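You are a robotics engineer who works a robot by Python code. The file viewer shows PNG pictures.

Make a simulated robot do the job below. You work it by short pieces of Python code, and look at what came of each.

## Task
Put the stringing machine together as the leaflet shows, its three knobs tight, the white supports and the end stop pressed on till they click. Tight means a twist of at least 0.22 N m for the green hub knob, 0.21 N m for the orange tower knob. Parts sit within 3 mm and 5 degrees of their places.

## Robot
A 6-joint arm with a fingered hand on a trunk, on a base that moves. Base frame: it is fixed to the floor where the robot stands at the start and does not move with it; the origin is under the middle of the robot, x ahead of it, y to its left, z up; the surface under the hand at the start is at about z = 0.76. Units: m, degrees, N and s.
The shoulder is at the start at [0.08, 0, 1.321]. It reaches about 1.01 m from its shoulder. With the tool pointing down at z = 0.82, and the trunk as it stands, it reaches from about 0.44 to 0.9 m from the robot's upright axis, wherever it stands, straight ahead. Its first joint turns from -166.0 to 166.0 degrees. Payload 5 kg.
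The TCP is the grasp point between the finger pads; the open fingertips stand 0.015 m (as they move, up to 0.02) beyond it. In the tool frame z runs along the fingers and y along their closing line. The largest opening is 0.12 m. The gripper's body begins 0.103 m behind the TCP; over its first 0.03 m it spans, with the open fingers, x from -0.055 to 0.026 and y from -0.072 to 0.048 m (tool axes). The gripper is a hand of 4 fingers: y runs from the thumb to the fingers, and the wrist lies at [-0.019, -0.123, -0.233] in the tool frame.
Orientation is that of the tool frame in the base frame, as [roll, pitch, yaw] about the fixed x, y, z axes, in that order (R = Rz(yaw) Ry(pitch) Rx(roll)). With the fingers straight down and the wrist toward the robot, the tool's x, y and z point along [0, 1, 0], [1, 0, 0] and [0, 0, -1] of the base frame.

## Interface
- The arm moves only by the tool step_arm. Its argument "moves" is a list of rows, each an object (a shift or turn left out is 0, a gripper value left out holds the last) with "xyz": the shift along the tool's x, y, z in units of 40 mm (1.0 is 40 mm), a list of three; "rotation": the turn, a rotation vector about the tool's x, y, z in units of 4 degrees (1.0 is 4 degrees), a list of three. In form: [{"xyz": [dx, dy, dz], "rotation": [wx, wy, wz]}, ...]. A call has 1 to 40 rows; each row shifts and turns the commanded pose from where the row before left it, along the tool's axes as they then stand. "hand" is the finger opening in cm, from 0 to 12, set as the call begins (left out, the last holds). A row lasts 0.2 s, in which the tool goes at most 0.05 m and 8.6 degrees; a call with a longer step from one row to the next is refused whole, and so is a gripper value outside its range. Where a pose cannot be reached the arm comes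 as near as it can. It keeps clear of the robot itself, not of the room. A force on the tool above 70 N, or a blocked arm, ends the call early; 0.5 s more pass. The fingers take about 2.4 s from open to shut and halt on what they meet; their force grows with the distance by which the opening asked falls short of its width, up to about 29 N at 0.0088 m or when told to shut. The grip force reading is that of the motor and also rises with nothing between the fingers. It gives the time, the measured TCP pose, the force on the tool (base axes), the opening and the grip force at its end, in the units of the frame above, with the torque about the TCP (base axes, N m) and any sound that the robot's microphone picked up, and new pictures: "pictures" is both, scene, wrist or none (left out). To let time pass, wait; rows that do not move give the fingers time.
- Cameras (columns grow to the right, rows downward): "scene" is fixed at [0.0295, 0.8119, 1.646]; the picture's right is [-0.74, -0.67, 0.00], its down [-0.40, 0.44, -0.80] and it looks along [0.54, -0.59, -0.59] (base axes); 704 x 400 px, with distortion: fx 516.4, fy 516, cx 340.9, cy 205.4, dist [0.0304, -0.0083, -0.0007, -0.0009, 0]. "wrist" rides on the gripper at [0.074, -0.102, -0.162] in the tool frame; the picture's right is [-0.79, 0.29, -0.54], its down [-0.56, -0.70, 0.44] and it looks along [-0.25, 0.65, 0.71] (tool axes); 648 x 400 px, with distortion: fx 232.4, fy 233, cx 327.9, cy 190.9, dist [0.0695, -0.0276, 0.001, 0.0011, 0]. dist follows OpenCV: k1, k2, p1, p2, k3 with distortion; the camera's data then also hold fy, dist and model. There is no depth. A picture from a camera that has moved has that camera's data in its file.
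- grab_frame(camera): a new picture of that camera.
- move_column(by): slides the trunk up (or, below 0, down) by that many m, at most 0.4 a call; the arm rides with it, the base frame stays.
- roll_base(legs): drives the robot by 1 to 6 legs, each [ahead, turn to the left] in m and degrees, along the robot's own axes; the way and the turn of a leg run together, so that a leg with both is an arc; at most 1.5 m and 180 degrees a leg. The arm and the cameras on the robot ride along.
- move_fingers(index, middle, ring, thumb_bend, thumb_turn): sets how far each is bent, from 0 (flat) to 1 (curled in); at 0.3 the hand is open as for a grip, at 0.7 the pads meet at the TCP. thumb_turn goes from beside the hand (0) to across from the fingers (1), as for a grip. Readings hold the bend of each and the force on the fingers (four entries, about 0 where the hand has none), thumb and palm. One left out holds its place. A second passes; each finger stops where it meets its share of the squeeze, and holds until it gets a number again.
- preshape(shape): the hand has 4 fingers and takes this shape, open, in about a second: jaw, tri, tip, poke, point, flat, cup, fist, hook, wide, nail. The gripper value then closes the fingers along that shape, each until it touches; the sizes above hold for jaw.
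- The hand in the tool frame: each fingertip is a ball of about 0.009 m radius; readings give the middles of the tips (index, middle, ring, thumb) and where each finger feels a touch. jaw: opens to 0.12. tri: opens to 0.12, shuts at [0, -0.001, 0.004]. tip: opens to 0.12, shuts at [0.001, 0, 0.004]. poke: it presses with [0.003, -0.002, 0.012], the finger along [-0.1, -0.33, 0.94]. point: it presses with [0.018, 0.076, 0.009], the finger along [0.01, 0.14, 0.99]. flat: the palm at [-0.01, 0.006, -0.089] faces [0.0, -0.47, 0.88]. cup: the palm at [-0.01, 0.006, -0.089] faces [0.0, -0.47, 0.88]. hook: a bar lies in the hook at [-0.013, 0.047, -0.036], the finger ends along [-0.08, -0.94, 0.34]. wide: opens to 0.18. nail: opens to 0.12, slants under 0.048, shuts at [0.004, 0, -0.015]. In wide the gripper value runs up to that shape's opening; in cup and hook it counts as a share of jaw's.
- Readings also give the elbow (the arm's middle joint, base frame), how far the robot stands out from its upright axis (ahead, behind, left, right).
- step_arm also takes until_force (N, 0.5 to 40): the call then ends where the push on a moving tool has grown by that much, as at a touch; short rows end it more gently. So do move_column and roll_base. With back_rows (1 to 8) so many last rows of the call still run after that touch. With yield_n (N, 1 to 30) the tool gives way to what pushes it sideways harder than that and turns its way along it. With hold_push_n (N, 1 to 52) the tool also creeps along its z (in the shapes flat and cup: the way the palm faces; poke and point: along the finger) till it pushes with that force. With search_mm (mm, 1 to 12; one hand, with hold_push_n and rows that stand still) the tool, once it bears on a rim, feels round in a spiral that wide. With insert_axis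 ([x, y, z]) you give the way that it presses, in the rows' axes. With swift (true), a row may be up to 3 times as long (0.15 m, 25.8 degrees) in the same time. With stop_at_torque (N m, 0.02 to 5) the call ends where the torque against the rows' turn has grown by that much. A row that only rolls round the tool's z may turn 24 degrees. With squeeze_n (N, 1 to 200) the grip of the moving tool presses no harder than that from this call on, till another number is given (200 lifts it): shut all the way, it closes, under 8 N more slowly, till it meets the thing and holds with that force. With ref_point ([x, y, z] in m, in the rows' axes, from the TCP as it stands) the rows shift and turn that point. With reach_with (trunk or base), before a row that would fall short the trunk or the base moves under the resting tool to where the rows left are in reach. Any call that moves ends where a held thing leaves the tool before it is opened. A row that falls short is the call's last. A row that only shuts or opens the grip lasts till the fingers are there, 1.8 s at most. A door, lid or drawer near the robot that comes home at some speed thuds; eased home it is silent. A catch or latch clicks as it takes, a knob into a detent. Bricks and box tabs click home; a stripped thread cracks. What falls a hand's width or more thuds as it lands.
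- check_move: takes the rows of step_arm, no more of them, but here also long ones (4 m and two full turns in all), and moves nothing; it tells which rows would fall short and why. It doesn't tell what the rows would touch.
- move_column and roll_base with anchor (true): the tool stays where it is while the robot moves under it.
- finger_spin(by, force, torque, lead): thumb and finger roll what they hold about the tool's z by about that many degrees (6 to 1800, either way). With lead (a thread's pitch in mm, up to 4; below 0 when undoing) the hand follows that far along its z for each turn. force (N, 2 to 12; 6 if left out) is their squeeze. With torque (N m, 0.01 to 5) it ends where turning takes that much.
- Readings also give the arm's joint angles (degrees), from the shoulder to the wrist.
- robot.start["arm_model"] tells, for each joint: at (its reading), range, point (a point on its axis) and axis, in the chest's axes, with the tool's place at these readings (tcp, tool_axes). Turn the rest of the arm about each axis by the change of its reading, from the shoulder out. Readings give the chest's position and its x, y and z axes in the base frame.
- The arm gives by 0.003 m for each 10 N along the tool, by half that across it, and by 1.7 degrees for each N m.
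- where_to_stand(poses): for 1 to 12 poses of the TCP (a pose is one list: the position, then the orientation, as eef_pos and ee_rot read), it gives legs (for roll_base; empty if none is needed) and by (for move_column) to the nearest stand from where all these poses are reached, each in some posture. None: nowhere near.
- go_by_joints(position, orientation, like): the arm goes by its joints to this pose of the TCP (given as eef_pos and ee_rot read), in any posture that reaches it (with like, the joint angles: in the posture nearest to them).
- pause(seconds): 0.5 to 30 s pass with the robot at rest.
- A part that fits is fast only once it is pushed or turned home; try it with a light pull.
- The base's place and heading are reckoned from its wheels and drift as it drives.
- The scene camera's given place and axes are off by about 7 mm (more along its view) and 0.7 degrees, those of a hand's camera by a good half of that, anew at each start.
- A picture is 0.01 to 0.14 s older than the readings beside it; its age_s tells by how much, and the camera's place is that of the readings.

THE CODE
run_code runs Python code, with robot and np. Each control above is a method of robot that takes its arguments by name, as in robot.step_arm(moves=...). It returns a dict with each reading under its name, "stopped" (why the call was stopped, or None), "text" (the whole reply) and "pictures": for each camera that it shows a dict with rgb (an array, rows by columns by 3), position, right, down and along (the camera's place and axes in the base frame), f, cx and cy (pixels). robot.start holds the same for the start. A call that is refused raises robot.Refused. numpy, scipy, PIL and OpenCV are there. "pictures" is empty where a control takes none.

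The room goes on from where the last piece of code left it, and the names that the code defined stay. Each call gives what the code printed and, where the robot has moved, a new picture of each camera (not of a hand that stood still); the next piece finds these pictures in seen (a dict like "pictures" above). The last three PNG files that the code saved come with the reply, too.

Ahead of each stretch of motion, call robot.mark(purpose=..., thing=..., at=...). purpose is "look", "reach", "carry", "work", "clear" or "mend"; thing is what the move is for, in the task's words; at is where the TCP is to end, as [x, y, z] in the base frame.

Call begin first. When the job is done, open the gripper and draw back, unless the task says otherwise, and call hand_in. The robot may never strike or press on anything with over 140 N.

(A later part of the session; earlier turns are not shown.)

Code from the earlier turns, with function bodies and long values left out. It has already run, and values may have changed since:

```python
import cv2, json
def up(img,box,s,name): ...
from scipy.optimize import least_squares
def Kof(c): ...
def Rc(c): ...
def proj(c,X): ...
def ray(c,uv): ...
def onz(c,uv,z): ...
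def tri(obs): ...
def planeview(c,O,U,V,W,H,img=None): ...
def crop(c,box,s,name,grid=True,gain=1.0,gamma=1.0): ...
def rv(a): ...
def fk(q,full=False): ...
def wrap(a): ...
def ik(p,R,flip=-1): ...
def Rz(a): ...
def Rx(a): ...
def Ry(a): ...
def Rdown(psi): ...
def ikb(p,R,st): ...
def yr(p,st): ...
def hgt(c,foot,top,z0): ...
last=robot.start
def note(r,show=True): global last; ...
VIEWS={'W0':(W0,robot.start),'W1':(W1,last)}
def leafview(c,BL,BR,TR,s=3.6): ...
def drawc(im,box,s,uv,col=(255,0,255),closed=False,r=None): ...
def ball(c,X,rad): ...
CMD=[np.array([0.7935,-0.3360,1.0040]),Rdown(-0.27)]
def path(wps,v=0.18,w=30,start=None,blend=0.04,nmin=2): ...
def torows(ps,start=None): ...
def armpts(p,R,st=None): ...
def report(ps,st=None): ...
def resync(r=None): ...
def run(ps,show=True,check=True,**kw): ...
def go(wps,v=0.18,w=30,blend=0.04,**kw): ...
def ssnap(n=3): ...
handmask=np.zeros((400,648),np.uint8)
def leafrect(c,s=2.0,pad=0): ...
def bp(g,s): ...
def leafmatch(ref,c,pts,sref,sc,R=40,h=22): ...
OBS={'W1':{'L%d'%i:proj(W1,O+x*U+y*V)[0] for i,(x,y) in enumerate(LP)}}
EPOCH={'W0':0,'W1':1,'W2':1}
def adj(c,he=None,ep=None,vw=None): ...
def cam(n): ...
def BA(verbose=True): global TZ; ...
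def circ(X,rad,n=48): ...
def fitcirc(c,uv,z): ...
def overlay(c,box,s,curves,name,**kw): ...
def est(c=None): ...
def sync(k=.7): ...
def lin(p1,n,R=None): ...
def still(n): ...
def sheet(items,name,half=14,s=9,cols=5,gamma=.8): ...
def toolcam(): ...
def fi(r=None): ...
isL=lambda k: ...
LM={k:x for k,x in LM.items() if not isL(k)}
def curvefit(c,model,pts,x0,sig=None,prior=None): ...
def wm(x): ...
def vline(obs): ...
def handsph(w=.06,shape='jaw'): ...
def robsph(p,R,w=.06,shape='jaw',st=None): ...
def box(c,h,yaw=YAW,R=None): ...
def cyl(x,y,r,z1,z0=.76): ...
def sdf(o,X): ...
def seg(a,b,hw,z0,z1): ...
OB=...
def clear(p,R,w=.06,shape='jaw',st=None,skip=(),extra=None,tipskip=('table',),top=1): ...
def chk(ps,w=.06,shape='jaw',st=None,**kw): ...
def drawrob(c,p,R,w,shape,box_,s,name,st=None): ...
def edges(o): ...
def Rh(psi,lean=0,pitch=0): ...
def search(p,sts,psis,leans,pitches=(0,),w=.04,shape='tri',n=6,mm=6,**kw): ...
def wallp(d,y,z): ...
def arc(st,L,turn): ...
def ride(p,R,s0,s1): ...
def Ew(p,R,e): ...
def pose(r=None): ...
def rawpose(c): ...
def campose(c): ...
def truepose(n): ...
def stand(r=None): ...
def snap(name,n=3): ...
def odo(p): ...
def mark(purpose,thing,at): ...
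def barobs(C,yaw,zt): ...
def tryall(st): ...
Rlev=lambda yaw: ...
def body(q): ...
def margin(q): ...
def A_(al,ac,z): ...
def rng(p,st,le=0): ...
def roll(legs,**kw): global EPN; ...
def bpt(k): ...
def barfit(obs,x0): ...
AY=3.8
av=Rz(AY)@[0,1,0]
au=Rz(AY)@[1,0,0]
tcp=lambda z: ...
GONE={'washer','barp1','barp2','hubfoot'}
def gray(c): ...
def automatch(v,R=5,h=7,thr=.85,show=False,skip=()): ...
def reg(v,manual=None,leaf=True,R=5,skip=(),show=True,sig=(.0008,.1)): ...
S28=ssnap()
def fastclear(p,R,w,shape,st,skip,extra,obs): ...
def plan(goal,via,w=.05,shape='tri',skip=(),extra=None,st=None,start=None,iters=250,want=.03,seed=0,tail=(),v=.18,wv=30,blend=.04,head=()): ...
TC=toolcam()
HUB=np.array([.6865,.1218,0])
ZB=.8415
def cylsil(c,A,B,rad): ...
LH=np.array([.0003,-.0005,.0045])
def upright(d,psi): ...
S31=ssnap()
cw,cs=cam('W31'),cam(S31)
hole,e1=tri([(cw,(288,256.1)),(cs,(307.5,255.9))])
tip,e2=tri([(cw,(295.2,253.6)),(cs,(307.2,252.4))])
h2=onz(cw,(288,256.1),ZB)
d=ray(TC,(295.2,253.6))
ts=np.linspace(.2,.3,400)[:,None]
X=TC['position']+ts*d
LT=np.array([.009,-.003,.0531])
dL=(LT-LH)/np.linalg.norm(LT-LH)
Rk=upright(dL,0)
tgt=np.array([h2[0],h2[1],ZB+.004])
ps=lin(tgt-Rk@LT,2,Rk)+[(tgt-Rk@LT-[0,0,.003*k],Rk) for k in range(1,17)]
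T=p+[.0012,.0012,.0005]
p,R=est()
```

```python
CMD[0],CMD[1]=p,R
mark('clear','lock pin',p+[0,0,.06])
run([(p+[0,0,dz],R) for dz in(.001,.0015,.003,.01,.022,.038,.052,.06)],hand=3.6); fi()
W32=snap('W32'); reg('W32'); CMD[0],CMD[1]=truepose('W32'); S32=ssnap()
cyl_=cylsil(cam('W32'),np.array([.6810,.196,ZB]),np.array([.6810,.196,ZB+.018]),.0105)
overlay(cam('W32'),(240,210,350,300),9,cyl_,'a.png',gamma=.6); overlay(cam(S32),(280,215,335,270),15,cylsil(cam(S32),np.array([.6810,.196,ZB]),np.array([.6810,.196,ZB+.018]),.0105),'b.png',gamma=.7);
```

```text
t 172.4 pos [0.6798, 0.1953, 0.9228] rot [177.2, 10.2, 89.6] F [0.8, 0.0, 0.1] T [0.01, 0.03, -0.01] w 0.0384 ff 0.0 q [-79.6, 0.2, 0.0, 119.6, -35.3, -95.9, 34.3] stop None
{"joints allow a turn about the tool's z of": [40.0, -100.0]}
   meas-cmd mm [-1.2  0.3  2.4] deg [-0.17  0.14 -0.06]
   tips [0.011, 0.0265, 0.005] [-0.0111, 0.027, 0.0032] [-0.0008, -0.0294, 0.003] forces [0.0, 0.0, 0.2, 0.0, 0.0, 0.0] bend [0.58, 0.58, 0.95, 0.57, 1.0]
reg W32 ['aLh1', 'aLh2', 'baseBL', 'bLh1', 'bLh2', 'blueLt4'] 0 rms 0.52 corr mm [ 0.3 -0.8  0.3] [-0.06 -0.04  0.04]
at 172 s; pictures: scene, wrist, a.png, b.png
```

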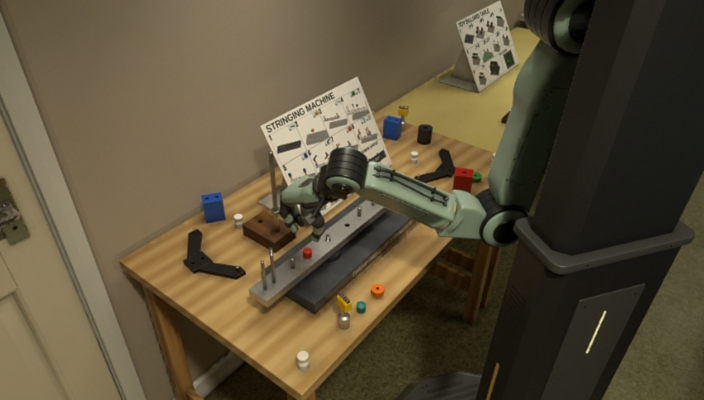

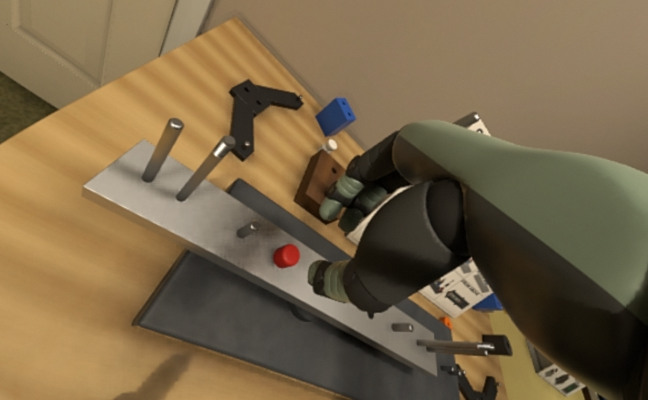

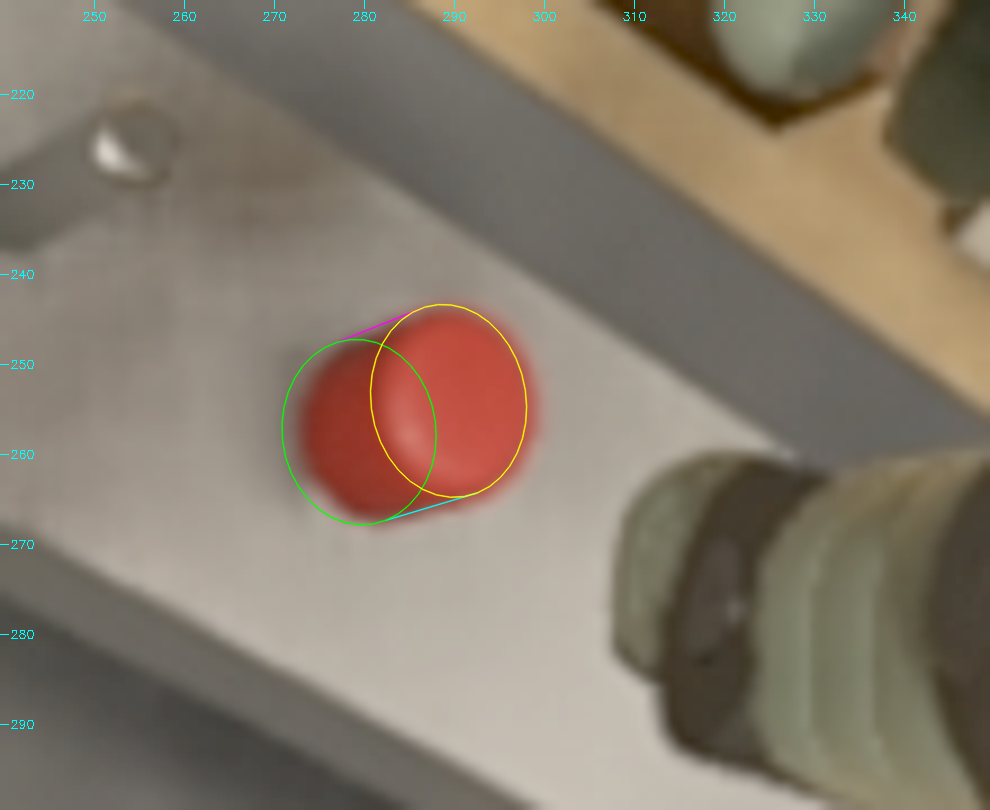

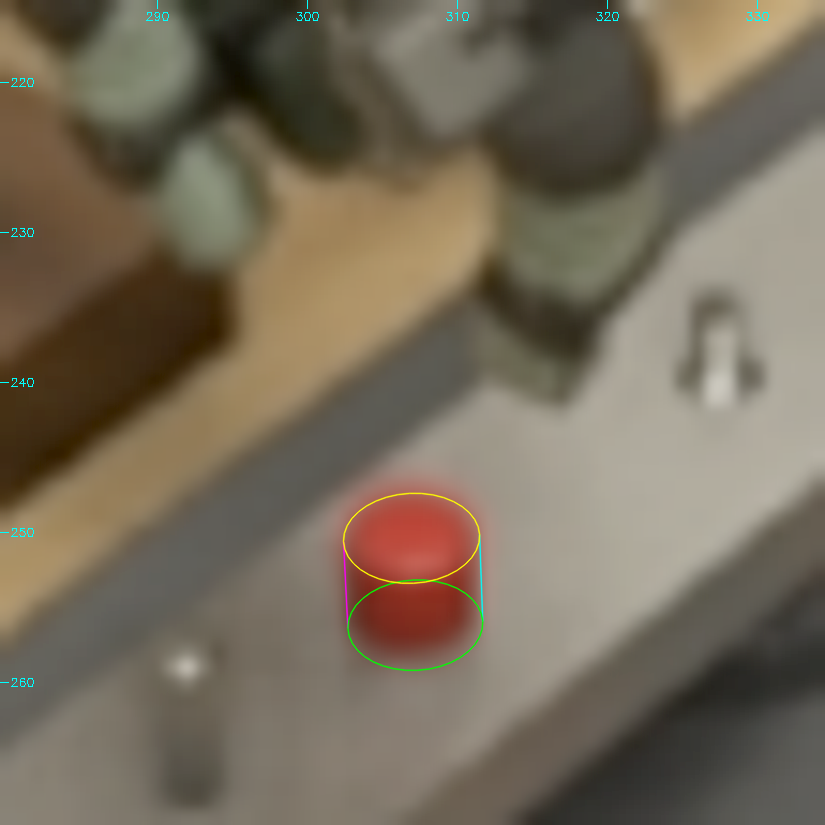

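```python
c=cam('W32')
def barpt(al,ac,h,yaw=None,C=None):
    Q=Rz(AY if yaw is None else yaw); return (HUB if C is None else C)+Q@[ac,al,0]+[0,0,ZB+h]
BARP={'cFL':(.235,-.028,0),'cBL':(.235,.028,0),'cFR':(-.235,-.028,0),'oL':(.211,0,.0805),'iL':(.184,0,.098),'sL':(.1245,0,.029),'lockR':(-.075,0,0),'sR':(-.1245,0,.029),'oR':(-.211,0,.0805),'iR':(-.184,0,.098)}
sheet([('W32',k,proj(c,barpt(*v))[0]) for k,v in BARP.items()],'a.png',half=13,s=9,gamma=.7)
sheet([(S32,k,proj(cam(S32),barpt(*v))[0]) for k,v in BARP.items()],'b.png',half=8,s=14,gamma=.7)
```

```text
at 172 s; pictures: a.png, b.png
```

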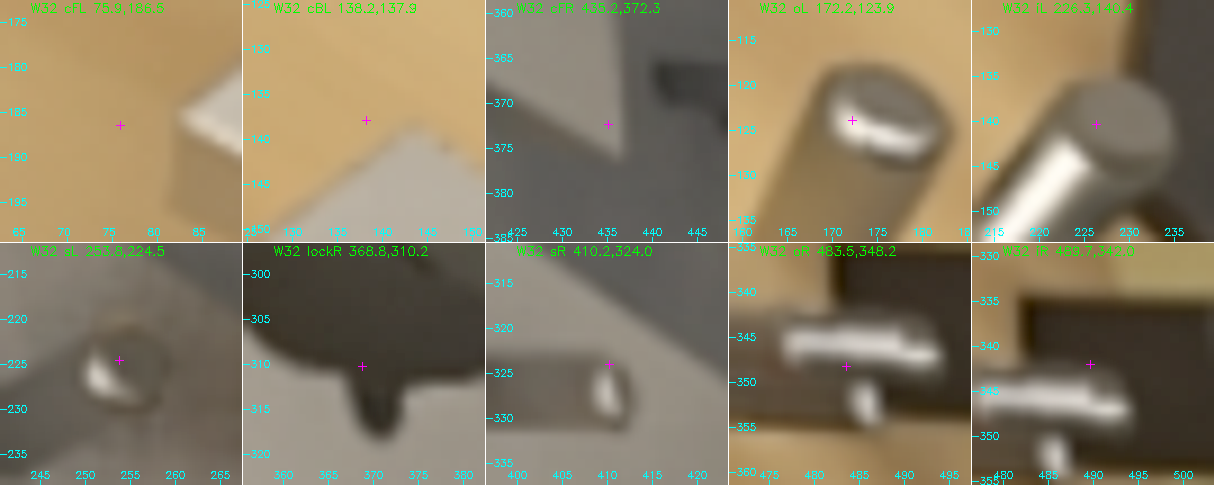

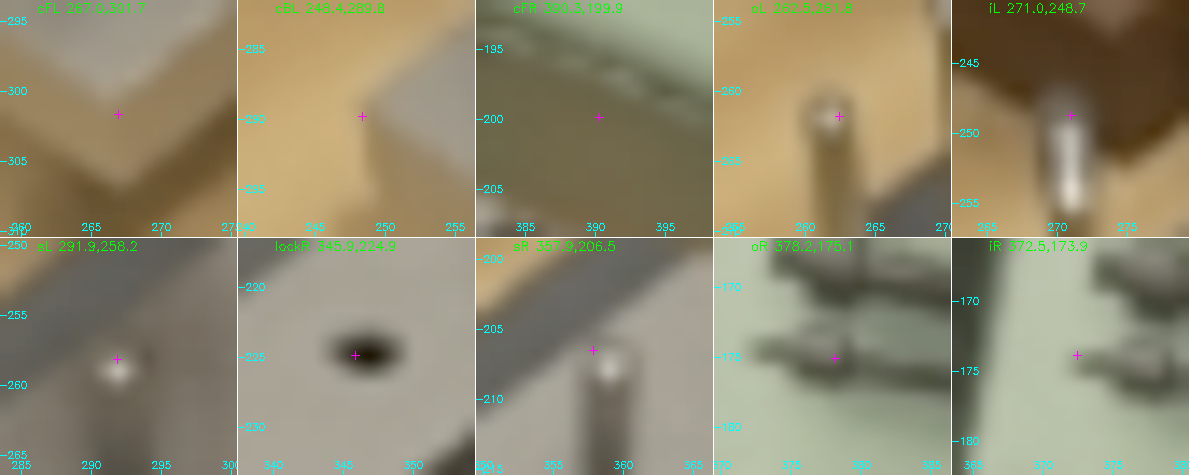

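```python
BG0=np.array([.234,.028,.211,.184,.1245,.075,.081,.098,.029])
def bgp(g,k):
    s=1 if k[-1]=='L' else -1
    return {'cF':(-g[1],s*g[0],0),'cB':(g[1],s*g[0],0),'o':(0,s*g[2],g[6]),'i':(0,s*g[3],g[7]),'s':(0,s*g[4],g[8]),'lock':(0,s*g[5],0)}[k[:-1]]
reg('W28'); reg('W31'); reg('W32')
BD=[(0,cam('W28'),{'lockL':(233.8,231.4),'oL':(48.3,72.3),'iL':(85.5,76),'sL':(184.8,190.3),'sR':(414.5,314.7),'oR':(531.5,349),'cFL':(19,161.8),'cBL':(86,122.7),'cFR':(474.6,388.2)}),
(0,cam(S28),{'lockL':(307.5,255.9),'oL':(263.3,262.2),'iL':(271.9,248.8),'sL':(292.8,258.7),'sR':(358.3,206.6),'oR':(378.7,175.2),'cFL':(268.5,301.7),'cBL':(250,290.3),'cFR':(390.3,199.3)}),
(1,cam('W32'),{'cFL':(82.3,185.6),'cBL':(143.7,138),'cFR':(436.8,376.7),'oL':(175.6,122.3),'iL':(229.2,140),'sL':(255,225.5),'sR':(410.8,327),'oR':(486,351.5),'iR':(492,345.5)}),
(1,cam(S32),{'cFL':(266.4,300.9),'cBL':(248.4,289),'oL':(261.8,261.3),'iL':(270.5,248),'sL':(291.9,258.4),'lockR':(346.6,224.8),'sR':(359,207.2)})]
def f(x):
    g=x[:9]; r=[(g-BG0)/.003]
    for i,c_,o in BD:
        q=x[9+4*i:13+4*i]; X=np.array([Rz(q[3])@bgp(g,k) for k in o])+q[:3]; r.append(((proj(c_,X)-np.array(list(o.values())))/(.7 if c_['rgb'].shape[1]==648 else .35)).ravel())
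    for i in(0,1): r.append((x[9+4*i:12+4*i]-[*HUB[:2],ZB])/[.0008,.0008,.002])
    return np.concatenate(r)
s=least_squares(f,np.r_[BG0,HUB[0],HUB[1],ZB,3.8,HUB[0],HUB[1],ZB,3.8],x_scale='jac'); print(s.x,np.sqrt(np.mean(s.fun**2))); BG=s.x[:9]
```

```text
reg W28 ['rodfoot', 'aLh1', 'aLh2', 'aLp1', 'aLp2', 'blkBL', 'blueLt1', 'leafTL', 'baseBL', 'baseFL', 'rodtop', 'bLh1', 'bLh2', 'blueLb1', 'blueLt2', 'blueLt3', 'blueLt4', 'wBL'] 0 rms 0.39 corr mm [ 0.4 -0.1  0.5] [ 0.05 -0.03 -0.02]
reg W31 ['aLh1', 'aLh2', 'baseBL', 'bLh1', 'bLh2', 'blueLt4'] 0 rms 0.50 corr mm [ 0.3 -0.5  0.2] [-0.02 -0.01  0.05]
reg W32 ['aLh1', 'aLh2', 'baseBL', 'bLh1', 'bLh2', 'blueLt4'] 0 rms 0.59 corr mm [ 0.4 -0.7  0.3] [-0.04 -0.04  0.03]
[0.2345 0.0278 0.2119 0.1845 0.1249 0.075  0.0807 0.098  0.0277 0.6854 0.1209 0.842  4.0749 0.6858 0.1204 0.8418 3.0046] 0.7021996495603761
at 172 s; pictures: none, as the robot has not moved
```

```python
BPOSE=s.x[13:17].copy(); HUB=np.array([.6860,.1211,0]); ZB=.842
OB.update(barobs(HUB,3.0,ZB)); OB['lock']=cyl(.681,.196,.0105,.861,.84)
def bw(k,q=None):
    q=BPOSE if q is None else q; return Rz(q[3])@bgp(BG,k)+q[:3]
PR=bw('oR'); print(PR)
Rn=Rh(8); TN=np.array([PR[0],PR[1],.917])-Rn@[0,-.0125,0]
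ps=plan((TN,Rn),[((.70,.10,.965),Rh(3,-5)),((.712,-.07,.975),Rh(8))],w=.038,skip=('boR','biR'),iters=0,v=.16,blend=.025)
chk(ps,.038,'tri',tipskip=())
```

```text
[ 0.6969 -0.0911  0.9225]
via [[0.7, 0.1, 0.965], [0.712, -0.07, 0.975]]
rows 14 min joint margin 9 at 8 [(0.05, 'lock', 'tip', 0), (0.061, 'bar', 'tip', 13), (0.062, 'bsL', 'tip', 0), (0.074, 'stud', 'tip', 1)]
rows 14 min joint margin 9 at 8 [(0.001, 'boR', 'tip', 12), (0.011, 'biR', 'tip', 11), (0.05, 'lock', 'tip', 0), (0.061, 'bar', 'tip', 13)]
at 172 s; pictures: none, as the robot has not moved
```

```python
mark('work','turntable bar',TN)
run(ps); fi()
W33=snap('W33'); reg('W33'); CMD[0],CMD[1]=truepose('W33'); S33=ssnap()
ks=['cFL','cBL','oL','iL','sL','lockR','sR','iR','oR']
sheet([('W33',k,proj(cam('W33'),bw(k))[0]) for k in ks],'a.png',half=13,s=9,gamma=.7)
```

```text
t 175.5 pos [0.7101, -0.0907, 0.9156] rot [180.0, -0.3, 98.0] F [0.6, 0.8, 0.4] T [0.02, 0.0, -0.02] w 0.0383 ff 0.1 q [-15.4, -9.0, 0.0, 129.1, 13.9, -85.7, -19.8] stop None
{"joints allow a turn about the tool's z of": [80.0, -60.0]}
   meas-cmd mm [ 1.   0.4 -1.4] deg [0.3  0.04 0.05]
   tips [0.011, 0.0265, 0.005] [-0.0111, 0.027, 0.0032] [-0.0008, -0.0294, 0.003] forces [0.0, 0.1, 0.1, 0.1, 0.1, 0.1] bend [0.58, 0.58, 0.95, 0.57, 1.0]
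reg W33 ['leafBL', 'rodfoot', 'aLp1', 'blkFL', 'blkFR', 'baseBL', 'bLh1', 'bLh2', 'blueLt3', 'blueLt4', 'wBL'] 10 rms 0.66 corr mm [ 0.2 -2.6 -0.4] [0.42 0.04 0.01]
at 176 s; pictures: scene, wrist, a.png
```

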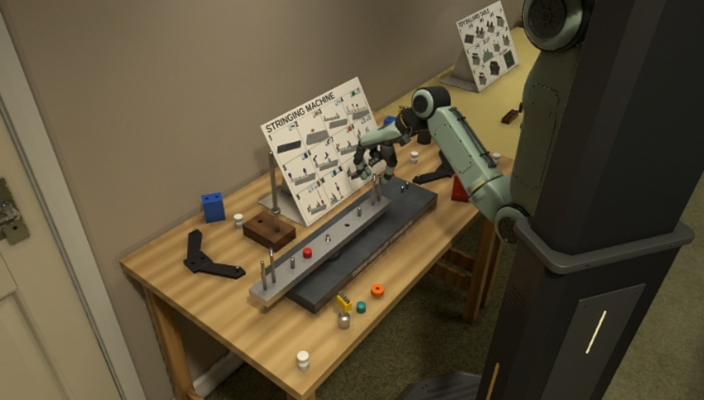

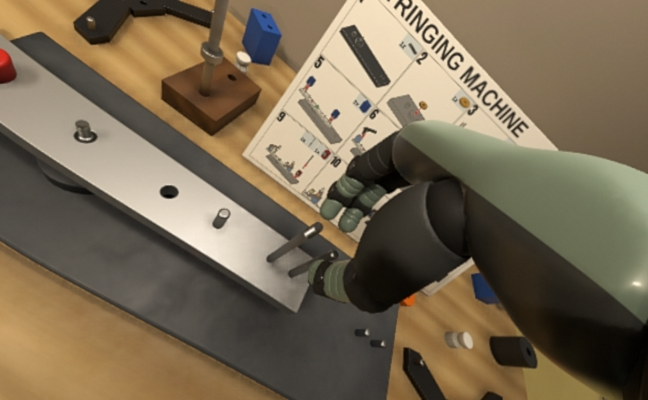

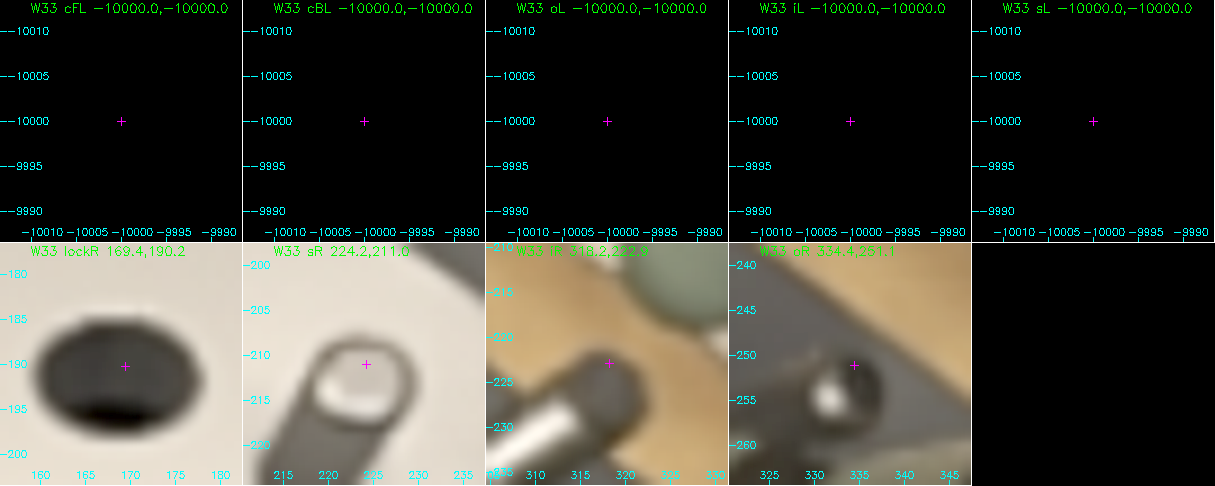

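```python
from scipy.ndimage import map_coordinates
def edgepts(c,A,B,R=4,n=40,sign=0,mask=True,thr=.12):
    G=cv2.GaussianBlur(np.sqrt(c['rgb'].astype(np.float32)),(0,0),.7); out=[]; H,W=G.shape[:2]
    for t in np.linspace(0,1,n):
        X=np.array(A)+t*(np.array(B)-A); u=proj(c,X)[0]; d=proj(c,X+1e-3*(np.array(B)-A))[0]-u
        if not(5<u[0]<W-6 and 5<u[1]<H-6) or (mask and W==648 and handmask[int(u[1]),int(u[0])]): continue
        d/=np.linalg.norm(d); nn=np.array([-d[1],d[0]]); s_=np.arange(-R-1,R+1.01,.25)
        pr=np.mean([[map_coordinates(G[...,ch],[u[1]+s_*nn[1]+k*d[1],u[0]+s_*nn[0]+k*d[0]],order=1) for ch in range(3)] for k in(-1,0,1)],0)
        g=np.linalg.norm(pr[:,8:]-pr[:,:-8],axis=0); ss=s_[4:-4]
        if sign: g=g*((pr[:,8:]-pr[:,:-8]).sum(0)*sign>0)
        i=g.argmax()
        if g[i]<thr or i in(0,len(g)-1): continue
        w=np.maximum(g-.6*g[i],0)*(np.abs(ss-ss[i])<1.6); out.append(u+nn*(w@ss/w.sum()))
    return np.array(out)
def lineyaw(c,A,B,**kw):
    uv=edgepts(c,A,B,**kw)
    if len(uv)<5: return None
    X=onz(c,uv,A[2])-HUB; a,b=X@av,X@au; k=np.ones(len(a),bool)
    for i in range(4):
        m=np.polyfit(a[k],b[k],1); e=b-np.polyval(m,a); k=np.abs(e)<max(.0003,2*np.median(np.abs(e)))
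    return 'yaw %.2f offset at hub %.1f mm, n %d/%d span %.2f..%.2f rms %.2f'%(AY-np.degrees(m[0]),m[1]*1e3,k.sum(),len(k),a[k].min(),a[k].max(),np.std(e[k])*1e3)
def yawrep(v):
    c=cam(v); q=BPOSE
    print(v,'bar front',lineyaw(c,bw('cFL'),bw('cFR')),'| back',lineyaw(c,bw('cBL'),bw('cBR')))
    print(v,'plate front',lineyaw(c,LM['baseFL']*[1,1,0]+[0,0,.796],LM['basecorner']*[1,1,0]+[0,0,.796]),'| back',lineyaw(c,LM['baseBL']*[1,1,0]+[0,0,.797],LM['baseBR']*[1,1,0]+[0,0,.797]))
for v in('W28','W32','W33'): yawrep(v)
print([(k,(proj(cam('W33'),LM[k])[0]-x).round(1).tolist()) for k,x in OBS['W33'].items()])
```

```text
W28 bar front yaw 3.56 offset at hub -29.0 mm, n 14/15 span 0.01..0.22 rms 0.39 | back yaw 3.99 offset at hub 27.5 mm, n 15/19 span 0.01..0.21 rms 0.06
W28 plate front yaw 3.30 offset at hub -84.6 mm, n 9/13 span -0.02..0.15 rms 0.12 | back yaw 3.58 offset at hub 85.2 mm, n 11/12 span -0.01..0.14 rms 0.13
W32 bar front yaw 3.12 offset at hub -28.1 mm, n 15/16 span 0.05..0.22 rms 0.08 | back yaw 3.24 offset at hub 28.2 mm, n 12/15 span 0.05..0.23 rms 0.11
W32 plate front yaw 3.55 offset at hub -84.6 mm, n 11/11 span 0.01..0.15 rms 0.09 | back yaw 3.77 offset at hub 85.5 mm, n 9/10 span 0.02..0.13 rms 0.10
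W33 bar front yaw 2.91 offset at hub -29.4 mm, n 21/21 span -0.21..0.03 rms 0.03 | back yaw 2.78 offset at hub 26.9 mm, n 27/27 span -0.21..0.10 rms 0.05
W33 plate front yaw 3.50 offset at hub -83.3 mm, n 15/15 span -0.26..-0.06 rms 0.13 | back yaw 3.21 offset at hub 84.1 mm, n 26/27 span -0.22..0.14 rms 0.14
[('leafBL', [-0.1, -0.8]), ('rodfoot', [-0.4, 0.4]), ('aLp1', [-0.0, 0.1]), ('blkFL', [0.3, -0.4]), ('blkFR', [-0.0, -0.4]), ('baseBL', [0.0, 0.0]), ('bLh1', [-0.2, -0.1]), ('bLh2', [-0.1, -0.6]), ('blueLt3', [1.2, 0.3]), ('blueLt4', [-0.5, -0.1]), ('wBL', [-0.7, -0.5]), ('L1', [-0.5, 0.0]), ('L14', [-0.3, 0.0]), ('L17', [-0.6, -0.1]), ('L19', [0.5, 0.4]), ('L22', [0.4, 0.5]), ('L35', [0.5, 0.6]), ('L47', [0.4, 0.7]), ('L48', [0.6, 0.3]), ('L55', [0.7, 0.6]), ('L57', [0.4, 0.6])]
at 176 s; pictures: none, as the robot has not moved
```

```python
x=onz(TC,(333.2,253.6),-.0065); print(x); gap=x[1]-.004+.0294-.0085; print(gap)
T=CMD[0]+CMD[1]@[x[0]*.8,gap+.0016,0]
run(lin(T,4)); fi()
W34=snap('W34'); reg('W34'); yawrep('W34')
```

```text
[-0.0007 -0.0144 -0.0065]
0.0024936363043526477
t 176.7 pos [0.7142, -0.0896, 0.9135] rot [180.0, -0.3, 97.9] F [-0.8, 0.6, -0.6] T [0.0, 0.0, -0.02] w 0.038 ff 0.0 q [-15.6, -8.5, 0.0, 128.5, 13.7, -85.5, -19.7] stop None
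{'touch': [None, None, None, [0.0, -0.0192, 0.003]], "joints allow a turn about the tool's z of": [80.0, -60.0]}
   meas-cmd mm [ 0.3  1.3 -0.4] deg [-0.28 -0.05 -0.04]
   tips [0.011, 0.0265, 0.005] [-0.0111, 0.027, 0.0032] [-0.0008, -0.0294, 0.003] forces [0.0, 0.1, 0.0, 0.0, 0.6, 0.0] bend [0.58, 0.58, 0.95, 0.57, 1.0]
reg W34 ['leafBL', 'rodfoot', 'aLp1', 'blkFL', 'blkFR', 'baseBL', 'bLh1', 'bLh2', 'blueLt3', 'blueLt4', 'wBL'] 10 rms 0.62 corr mm [ 0.4 -3.9 -0.3] [ 0.33  0.02 -0.02]
W34 bar front yaw 3.67 offset at hub -29.4 mm, n 21/21 span -0.22..0.02 rms 0.02 | back yaw 3.52 offset at hub 26.9 mm, n 26/26 span -0.21..0.09 rms 0.05
W34 plate front yaw 3.55 offset at hub -83.5 mm, n 16/17 span -0.26..-0.03 rms 0.14 | back yaw 3.20 offset at hub 84.2 mm, n 25/27 span -0.22..0.12 rms 0.13
at 177 s; pictures: scene, wrist
```

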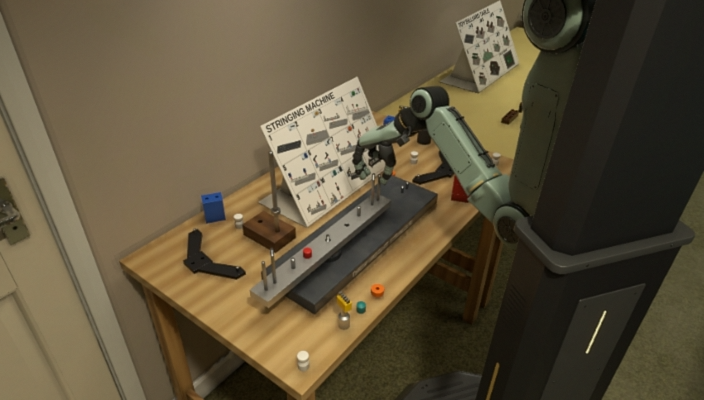

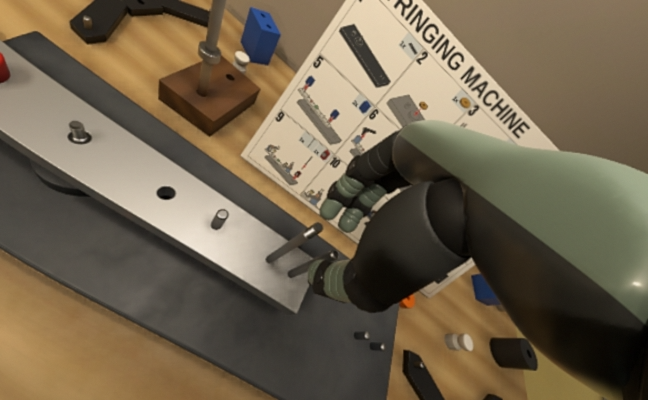

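```python
import inspect
print(list(VIEWS.keys())); print(EPOCH); print(GONE)
for k,o in OB.items(): print(k,[np.round(x,3).tolist() if not isinstance(x,str) else x for x in o][:4] if o[0]!='b' else [o[0],np.round(o[1],3).tolist(),np.round(o[2],3).tolist()])
print({k:np.round(v,4).tolist() for k,v in LM.items() if not isL(k)})
s=ssnap(); crop(s,(0,0,704,400),2,'s.png',grid=False)
import os; print([f for f in os.listdir('.') if f.endswith('png')][:80])
```

```text
['W0', 'W1', 'W2', 'S0', 'W3', 'W4', 'W5', 'W6', 'W7', 'W8', 'W9', 'W10', 'tmp', 'W11', 'W12', 'W13', 'W14', 'W15', 'W16', 'W17', 'W18', 'W19', 'W20', 'W21', 'W22', 'W23', 'W24', 'W25', 'W26', 'W27', 'W28', 'W29', 'W30', 'W31', 'W32', 'W33', 'W34']
{'W0': 0, 'W1': 1, 'W2': 1, 'W3': 1, 'W4': 1, 'W5': 1, 'W6': 1, 'W7': 1, 'W8': 1, 'W9': 1, 'W10': 1, 'W11': 1, 'W12': 1, 'W13': 1, 'W14': 1, 'W15': 1, 'W16': 1, 'W17': 2, 'W18': 2, 'W19': 2, 'tmp': 4, 'W20': 2, 'W21': 2, 'W22': 2, 'W23': 3, 'W24': 4, 'W25': 4, 'W26': 4, 'W27': 4, 'W28': 4, 'W29': 4, 'W30': 4, 'W31': 4, 'W32': 4, 'W33': 4, 'W34': 4}
{'hubfoot', 'barp1', 'barp2', 'washer'}
table ['b', [0.81, -0.1, 0.71], [0.31, 0.55, 0.05]]
wall ['b', [1.67, -0.361, 1.0], [0.5, 3.0, 2.0]]
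leaflet ['b', [0.919, -0.152, 0.894], [0.005, 0.21, 0.15]]
leafbase ['b', [0.94, -0.152, 0.762], [0.095, 0.21, 0.003]]
prop ['b', [0.985, -0.15, 0.8], [0.04, 0.125, 0.04]]
plate ['b', [0.693, -0.003, 0.779], [0.085, 0.273, 0.02]]
hub ['c', [0.686, 0.122, 0.79], 0.04, 0.03]
stud ['c', [0.686, 0.122, 0.809], 0.006, 0.049]
socket ['c', [0.681, 0.196, 0.79], 0.016, 0.03]
hpins ['b', [0.707, -0.227, 0.805], [0.016, 0.004, 0.015]]
block ['b', [0.878, 0.145, 0.779], [0.06, 0.04, 0.019]]
rod ['c', [0.847, 0.142, 0.898], 0.007, 0.138]
collar ['c', [0.847, 0.142, 0.859], 0.011, 0.009]
blueL ['b', [1.052, 0.193, 0.795], [0.019, 0.027, 0.035]]
blueR ['b', [0.972, -0.52, 0.795], [0.026, 0.017, 0.035]]
clampR ['c', [0.979, -0.59, 0.805], 0.02, 0.045]
weight ['c', [0.867, -0.567, 0.79], 0.022, 0.03]
wB ['c', [0.812, -0.427, 0.778], 0.012, 0.019]
wR ['c', [0.614, -0.605, 0.778], 0.012, 0.019]
wBL ['c', [0.972, 0.172, 0.778], 0.012, 0.019]
wFL ['c', [0.515, 0.37, 0.778], 0.012, 0.019]
clampL ['c', [0.53, 0.238, 0.805], 0.022, 0.045]
teal ['c', [0.527, 0.18, 0.772], 0.011, 0.013]
or1 ['c', [0.815, -0.304, 0.77], 0.016, 0.01]
or2 ['c', [0.531, 0.117, 0.77], 0.016, 0.01]
green ['c', [0.61, -0.47, 0.77], 0.018, 0.01]
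red ['b', [0.594, -0.356, 0.805], [0.03, 0.025, 0.046]]
armL1 ['b', [0.877, 0.323, 0.772], [0.073, 0.022, 0.013]]
armL2 ['b', [0.977, 0.314, 0.772], [0.073, 0.022, 0.013]]
armR1 ['b', [0.718, -0.396, 0.772], [0.07, 0.022, 0.013]]
armR2 ['b', [0.74, -0.498, 0.772], [0.075, 0.022, 0.013]]
prop2 ['b', [0.965, -0.15, 0.87], [0.025, 0.125, 0.04]]
bar ['b', [0.686, 0.121, 0.833], [0.028, 0.238, 0.009]]
boL ['c', [0.675, 0.335, 0.882], 0.004, 0.039]
biL ['c', [0.676, 0.307, 0.89], 0.004, 0.048]
bsL ['c', [0.679, 0.247, 0.854], 0.006, 0.013]
boR ['c', [0.697, -0.093, 0.882], 0.004, 0.039]
biR ['c', [0.696, -0.065, 0.89], 0.004, 0.048]
bsR ['c', [0.693, -0.005, 0.854], 0.006, 0.013]
lock ['c', [0.681, 0.196, 0.85], 0.01, 0.011]
{'armh1': [0.716, -0.4484, 0.7721], 'armpin': [0.737, -0.3434, 0.7837], 'baseBR': [0.794, -0.2708, 0.7961], 'basecorner': [0.6298, -0.282, 0.7942], 'hubfoot': [0.6866, 0.1219, 0.8139], 'leafBL': [0.83, 0.0519, 0.7646], 'leafBR': [0.856, -0.3668, 0.765], 'leafTR': [1.0029, -0.3566, 1.0258], 'or1': [0.8162, -0.3044, 0.7792], 'pinA': [0.7064, -0.2143, 0.82], 'pinB': [0.708, -0.2405, 0.8203], 'redhole': [0.5944, -0.3576, 0.85], 'rodfoot': [0.849, 0.1426, 0.7971], 'socket': [0.6814, 0.1962, 0.8198], 'wB': [0.8136, -0.4284, 0.7952], 'w_r': [0.6142, -0.6061, 0.7889], 'washer': [0.9024, -0.425, 0.7679], 'aLh1': [0.9316, 0.3508, 0.772], 'aLh2': [0.9294, 0.3239, 0.7718], 'aLp1': [0.8264, 0.2943, 0.7836], 'aLp2': [1.026, 0.2775, 0.7835], 'barp1': [1.0662, 0.1011, 0.8589], 'barp2': [1.0673, 0.0745, 0.8768], 'blkBL': [0.9372, 0.1873, 0.7943], 'blkFL': [0.8178, 0.1794, 0.7949], 'blkFR': [0.8239, 0.1018, 0.7948], 'blueLt1': [1.0509, 0.225, 0.8294], 'hubtip': [0.6864, 0.1216, 0.8581], 'leafTL': [0.977, 0.0616, 1.0251], 'or2': [0.5318, 0.1163, 0.7779], 'baseBL': [0.7606, 0.2753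, 0.7978], 'baseFL': [0.5934, 0.2644, 0.7966], 'rodtop': [0.8475, 0.1416, 1.0339], 'green': [0.6093, -0.4675, 0.7799], 'bLh1': [1.0611, 0.2039, 0.8294], 'bLh2': [1.0476, 0.1805, 0.8294], 'blueLb1': [1.0513, 0.2252, 0.7602], 'blueLb2': [1.0237, 0.1795, 0.7603], 'blueLt2': [1.0237, 0.1794, 0.8292], 'blueLt3': [1.0573, 0.1597, 0.8299], 'blueLt4': [1.0851, 0.2056, 0.8292], 'lock': [0.9113, 0.1466, 0.8262], 'wBL': [0.9733, 0.1716, 0.7944]}
['a.png', 'c.png', 's.png', 'b.png']
at 177 s; pictures: s.png
```

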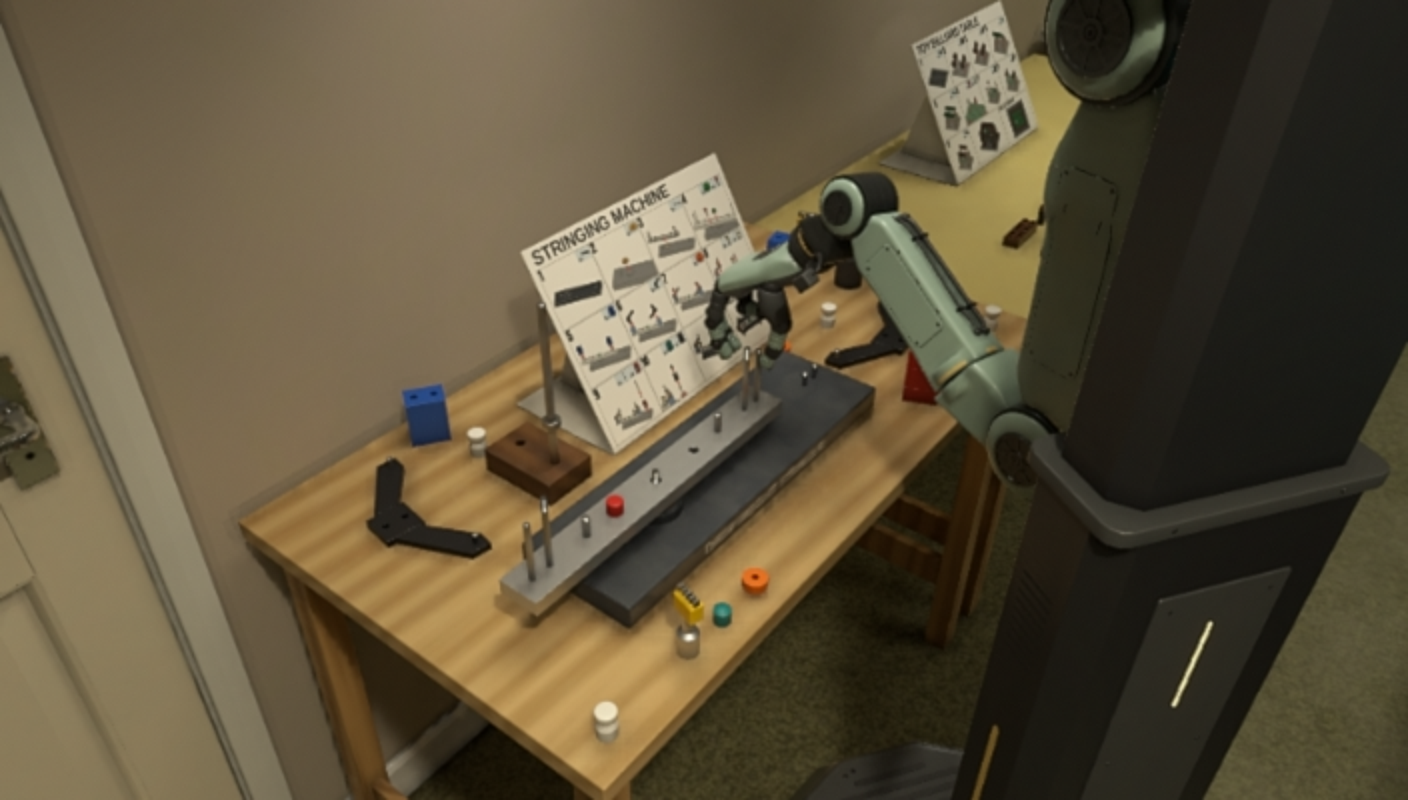

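```python
crop(VIEWS['W23'][0],(0,0,648,400),2,'a.png')
crop(VIEWS['W34'][0],(0,0,648,400),2,'b.png')
for v in VIEWS:
    if v[0]=='W':
        c=cam(v); uv=proj(c,LM['green'])[0]; 
        if 0<uv[0]<648 and 0<uv[1]<400: print(v,uv.round(1),np.linalg.norm(c['position']-LM['green']).round(3), 'green' in OBS.get(v,{}))
print(last['text'])
```

```text
W0 [362.6 288.3] 0.507 False
W23 [254.9 328.1] 0.297 True
W29 [455.  340.5] 0.878 False
W30 [448.2 338.9] 0.863 False
t: 176.7
eef_pos: [0.7142, -0.0896, 0.9135]
ee_rot: [180.0, -0.3, 97.9]
wrist_force: [-0.8, 0.6, -0.6]
wrist_torque: [0.0, 0.0, -0.02]
width: 0.038
finger_force: 0.0
shape: tri
bend: [0.58, 0.58, 0.95, 0.57, 1.0]
finger forces: [0.0, 0.1, 0.0, 0.0, 0.6, 0.0]
fingertips: [[0.011, 0.0265, 0.005], [-0.0111, 0.027, 0.0032], [-0.0321, -0.008, -0.0659], [-0.0008, -0.0294, 0.003]]
touch: [-, -, -, [0.0, -0.0192, 0.003]]
joint angles: [-15.6, -8.5, 0.0, 128.5, 13.7, -85.5, -19.7]
elbow: [0.2918, -0.0443, 1.011]
joints allow a turn about the tool's z of: [80.0, -60.0]
trunk travel left (down, up): [-0.699, 0.141]
robot x, y, heading: [0.2435, -0.0097, -30.5]
stands out: [0.515, 0.296, 0.338, 0.338]
chest position: [0.2443, -0.0116, 1.4194]
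chest axes: [[0.861, -0.5086, 0.0001], [0.5086, 0.861, 0.0], [-0.0001, 0.0, 1.0]]
at 177 s; pictures: a.png, b.png
```

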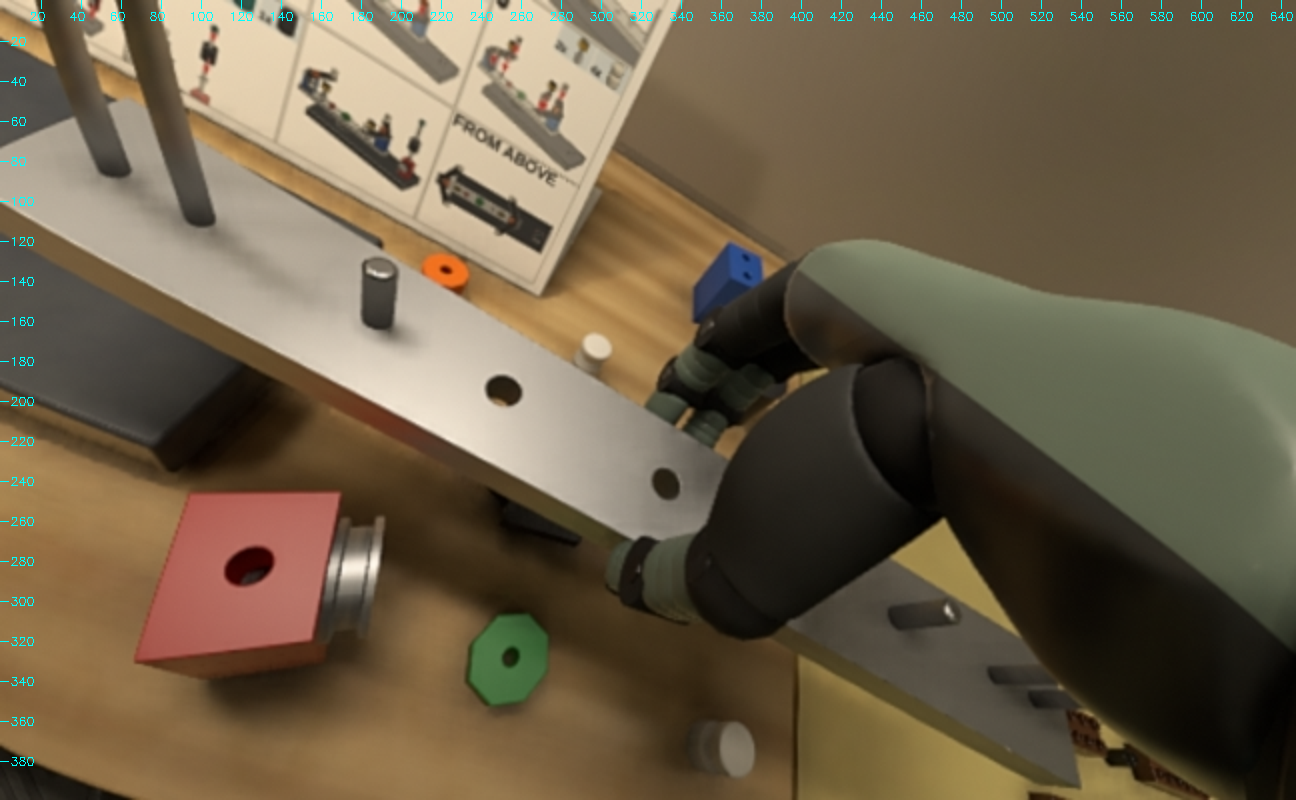

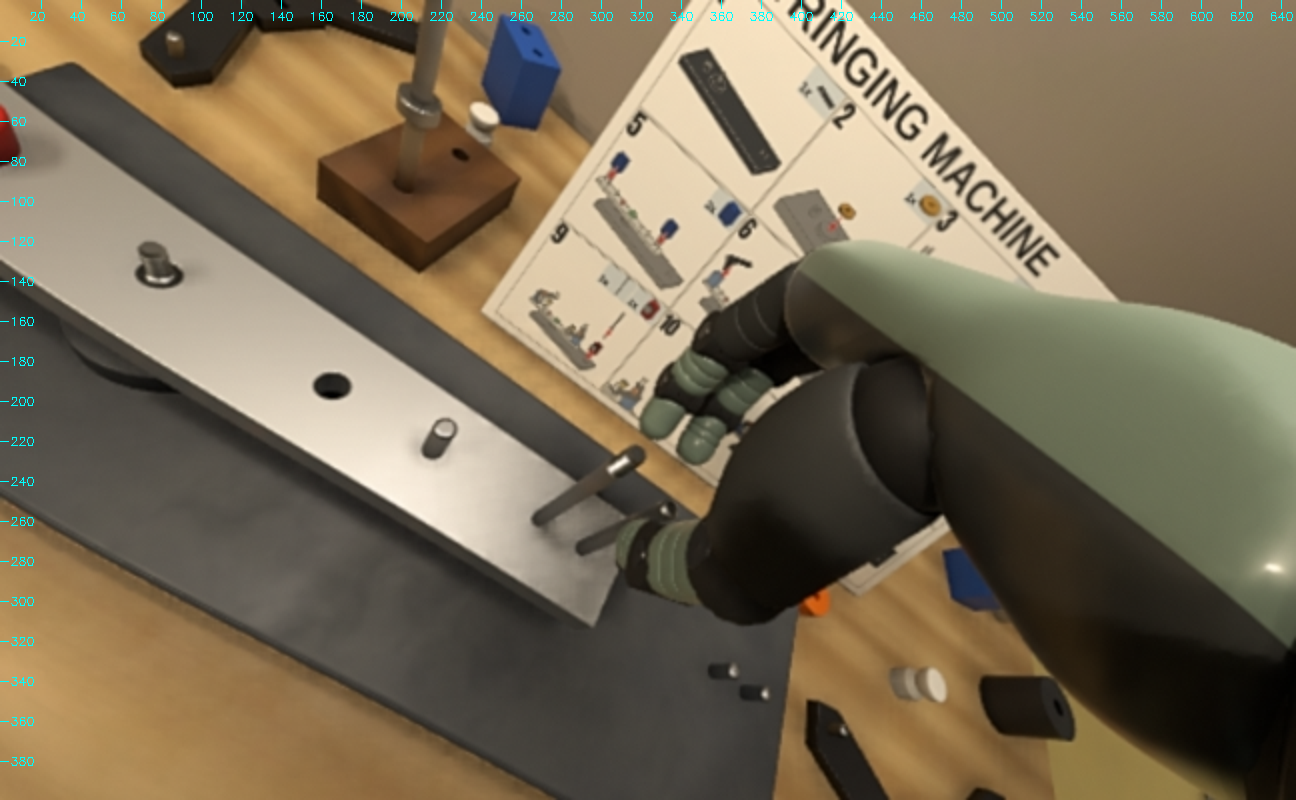

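```python
BPOSE[3]=3.7; OB.update(barobs(HUB,3.7,ZB))
c=cam('W23'); crop(c,(220,295,290,365),12,'a.png',gamma=.7)
st=stand(); print(st)
print(rng([.6093,-.4675,.778],st), '|', rng([.6093,-.4675,.86],st),'|',rng([.686,.121,.86],st),'|',rng([.686,.121,.93],st))
print({v:o['green'] for v,o in OBS.items() if 'green' in o})
```

```text
(0.24440258234569984, -0.010236657936242106, -30.52357871507774, 1.4194)
-180..90,145..175 | -150..50 | -60..110 | -40..95
{'S0': (475, 175), 'W23': (254.9, 328.1)}
at 177 s; pictures: a.png
```

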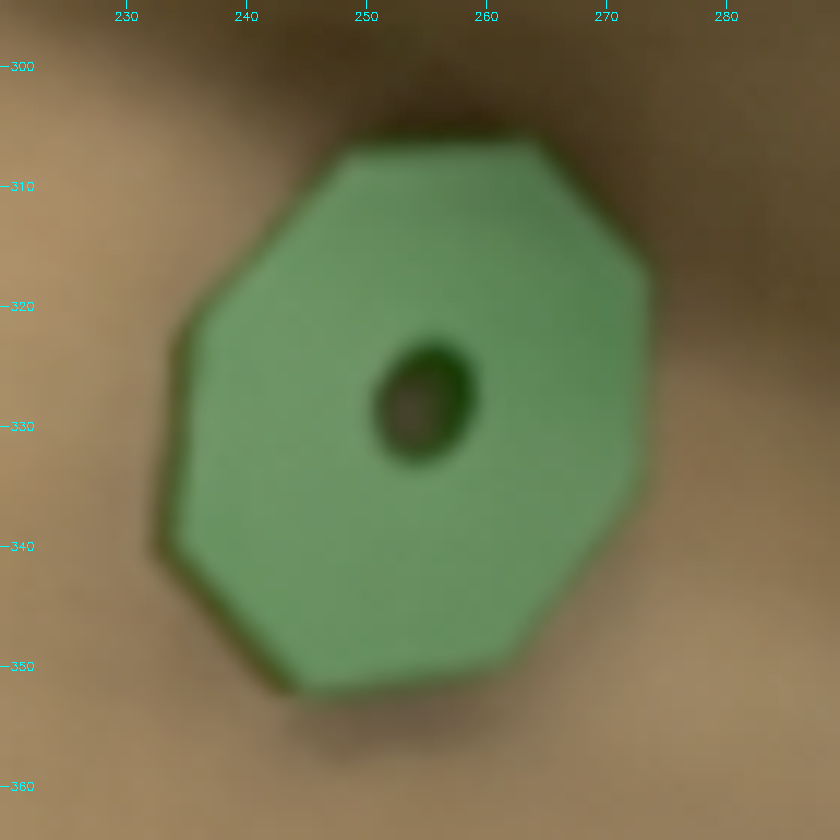

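```python
c=cam('W23')
cor=np.array([(248.3,307),(264.3,306.3),(273.8,317.3),(273.3,334.3),(261.8,349.7),(245,352.6),(234.2,339.6),(235.8,321.3)])
for z in(.772,.776,.78):
    X=onz(c,cor,z); C=X.mean(0); d=X-C; a=np.degrees(np.arctan2(d[:,1],d[:,0])); print(z,C.round(4),np.linalg.norm(d,axis=1).round(4),(a%45).round(1))
print(c['position'])
s0=VIEWS['S0'][0]; crop(s0,(455,155,495,195),16,'a.png',gamma=.7)
crop(VIEWS['W0'][0],(340,268,385,310),16,'b.png',gamma=.7)
```

```text
0.772 [ 0.6106 -0.4689  0.772 ] [0.022  0.0218 0.0218 0.0215 0.0216 0.0219 0.0216 0.0217] [2.7 0.4 1.7 3.3 2.1 1.9 1.7 3.6]
0.776 [ 0.6101 -0.4682  0.776 ] [0.0217 0.0215 0.0215 0.0212 0.0213 0.0216 0.0213 0.0214] [2.7 0.4 1.7 3.3 2.1 1.9 1.7 3.6]
0.78 [ 0.6095 -0.4675  0.78  ] [0.0214 0.0212 0.0212 0.0209 0.021  0.0213 0.021  0.0211] [2.7 0.4 1.7 3.3 2.1 1.9 1.7 3.6]
[ 0.5679 -0.414   1.0687]
at 177 s; pictures: a.png, b.png
```

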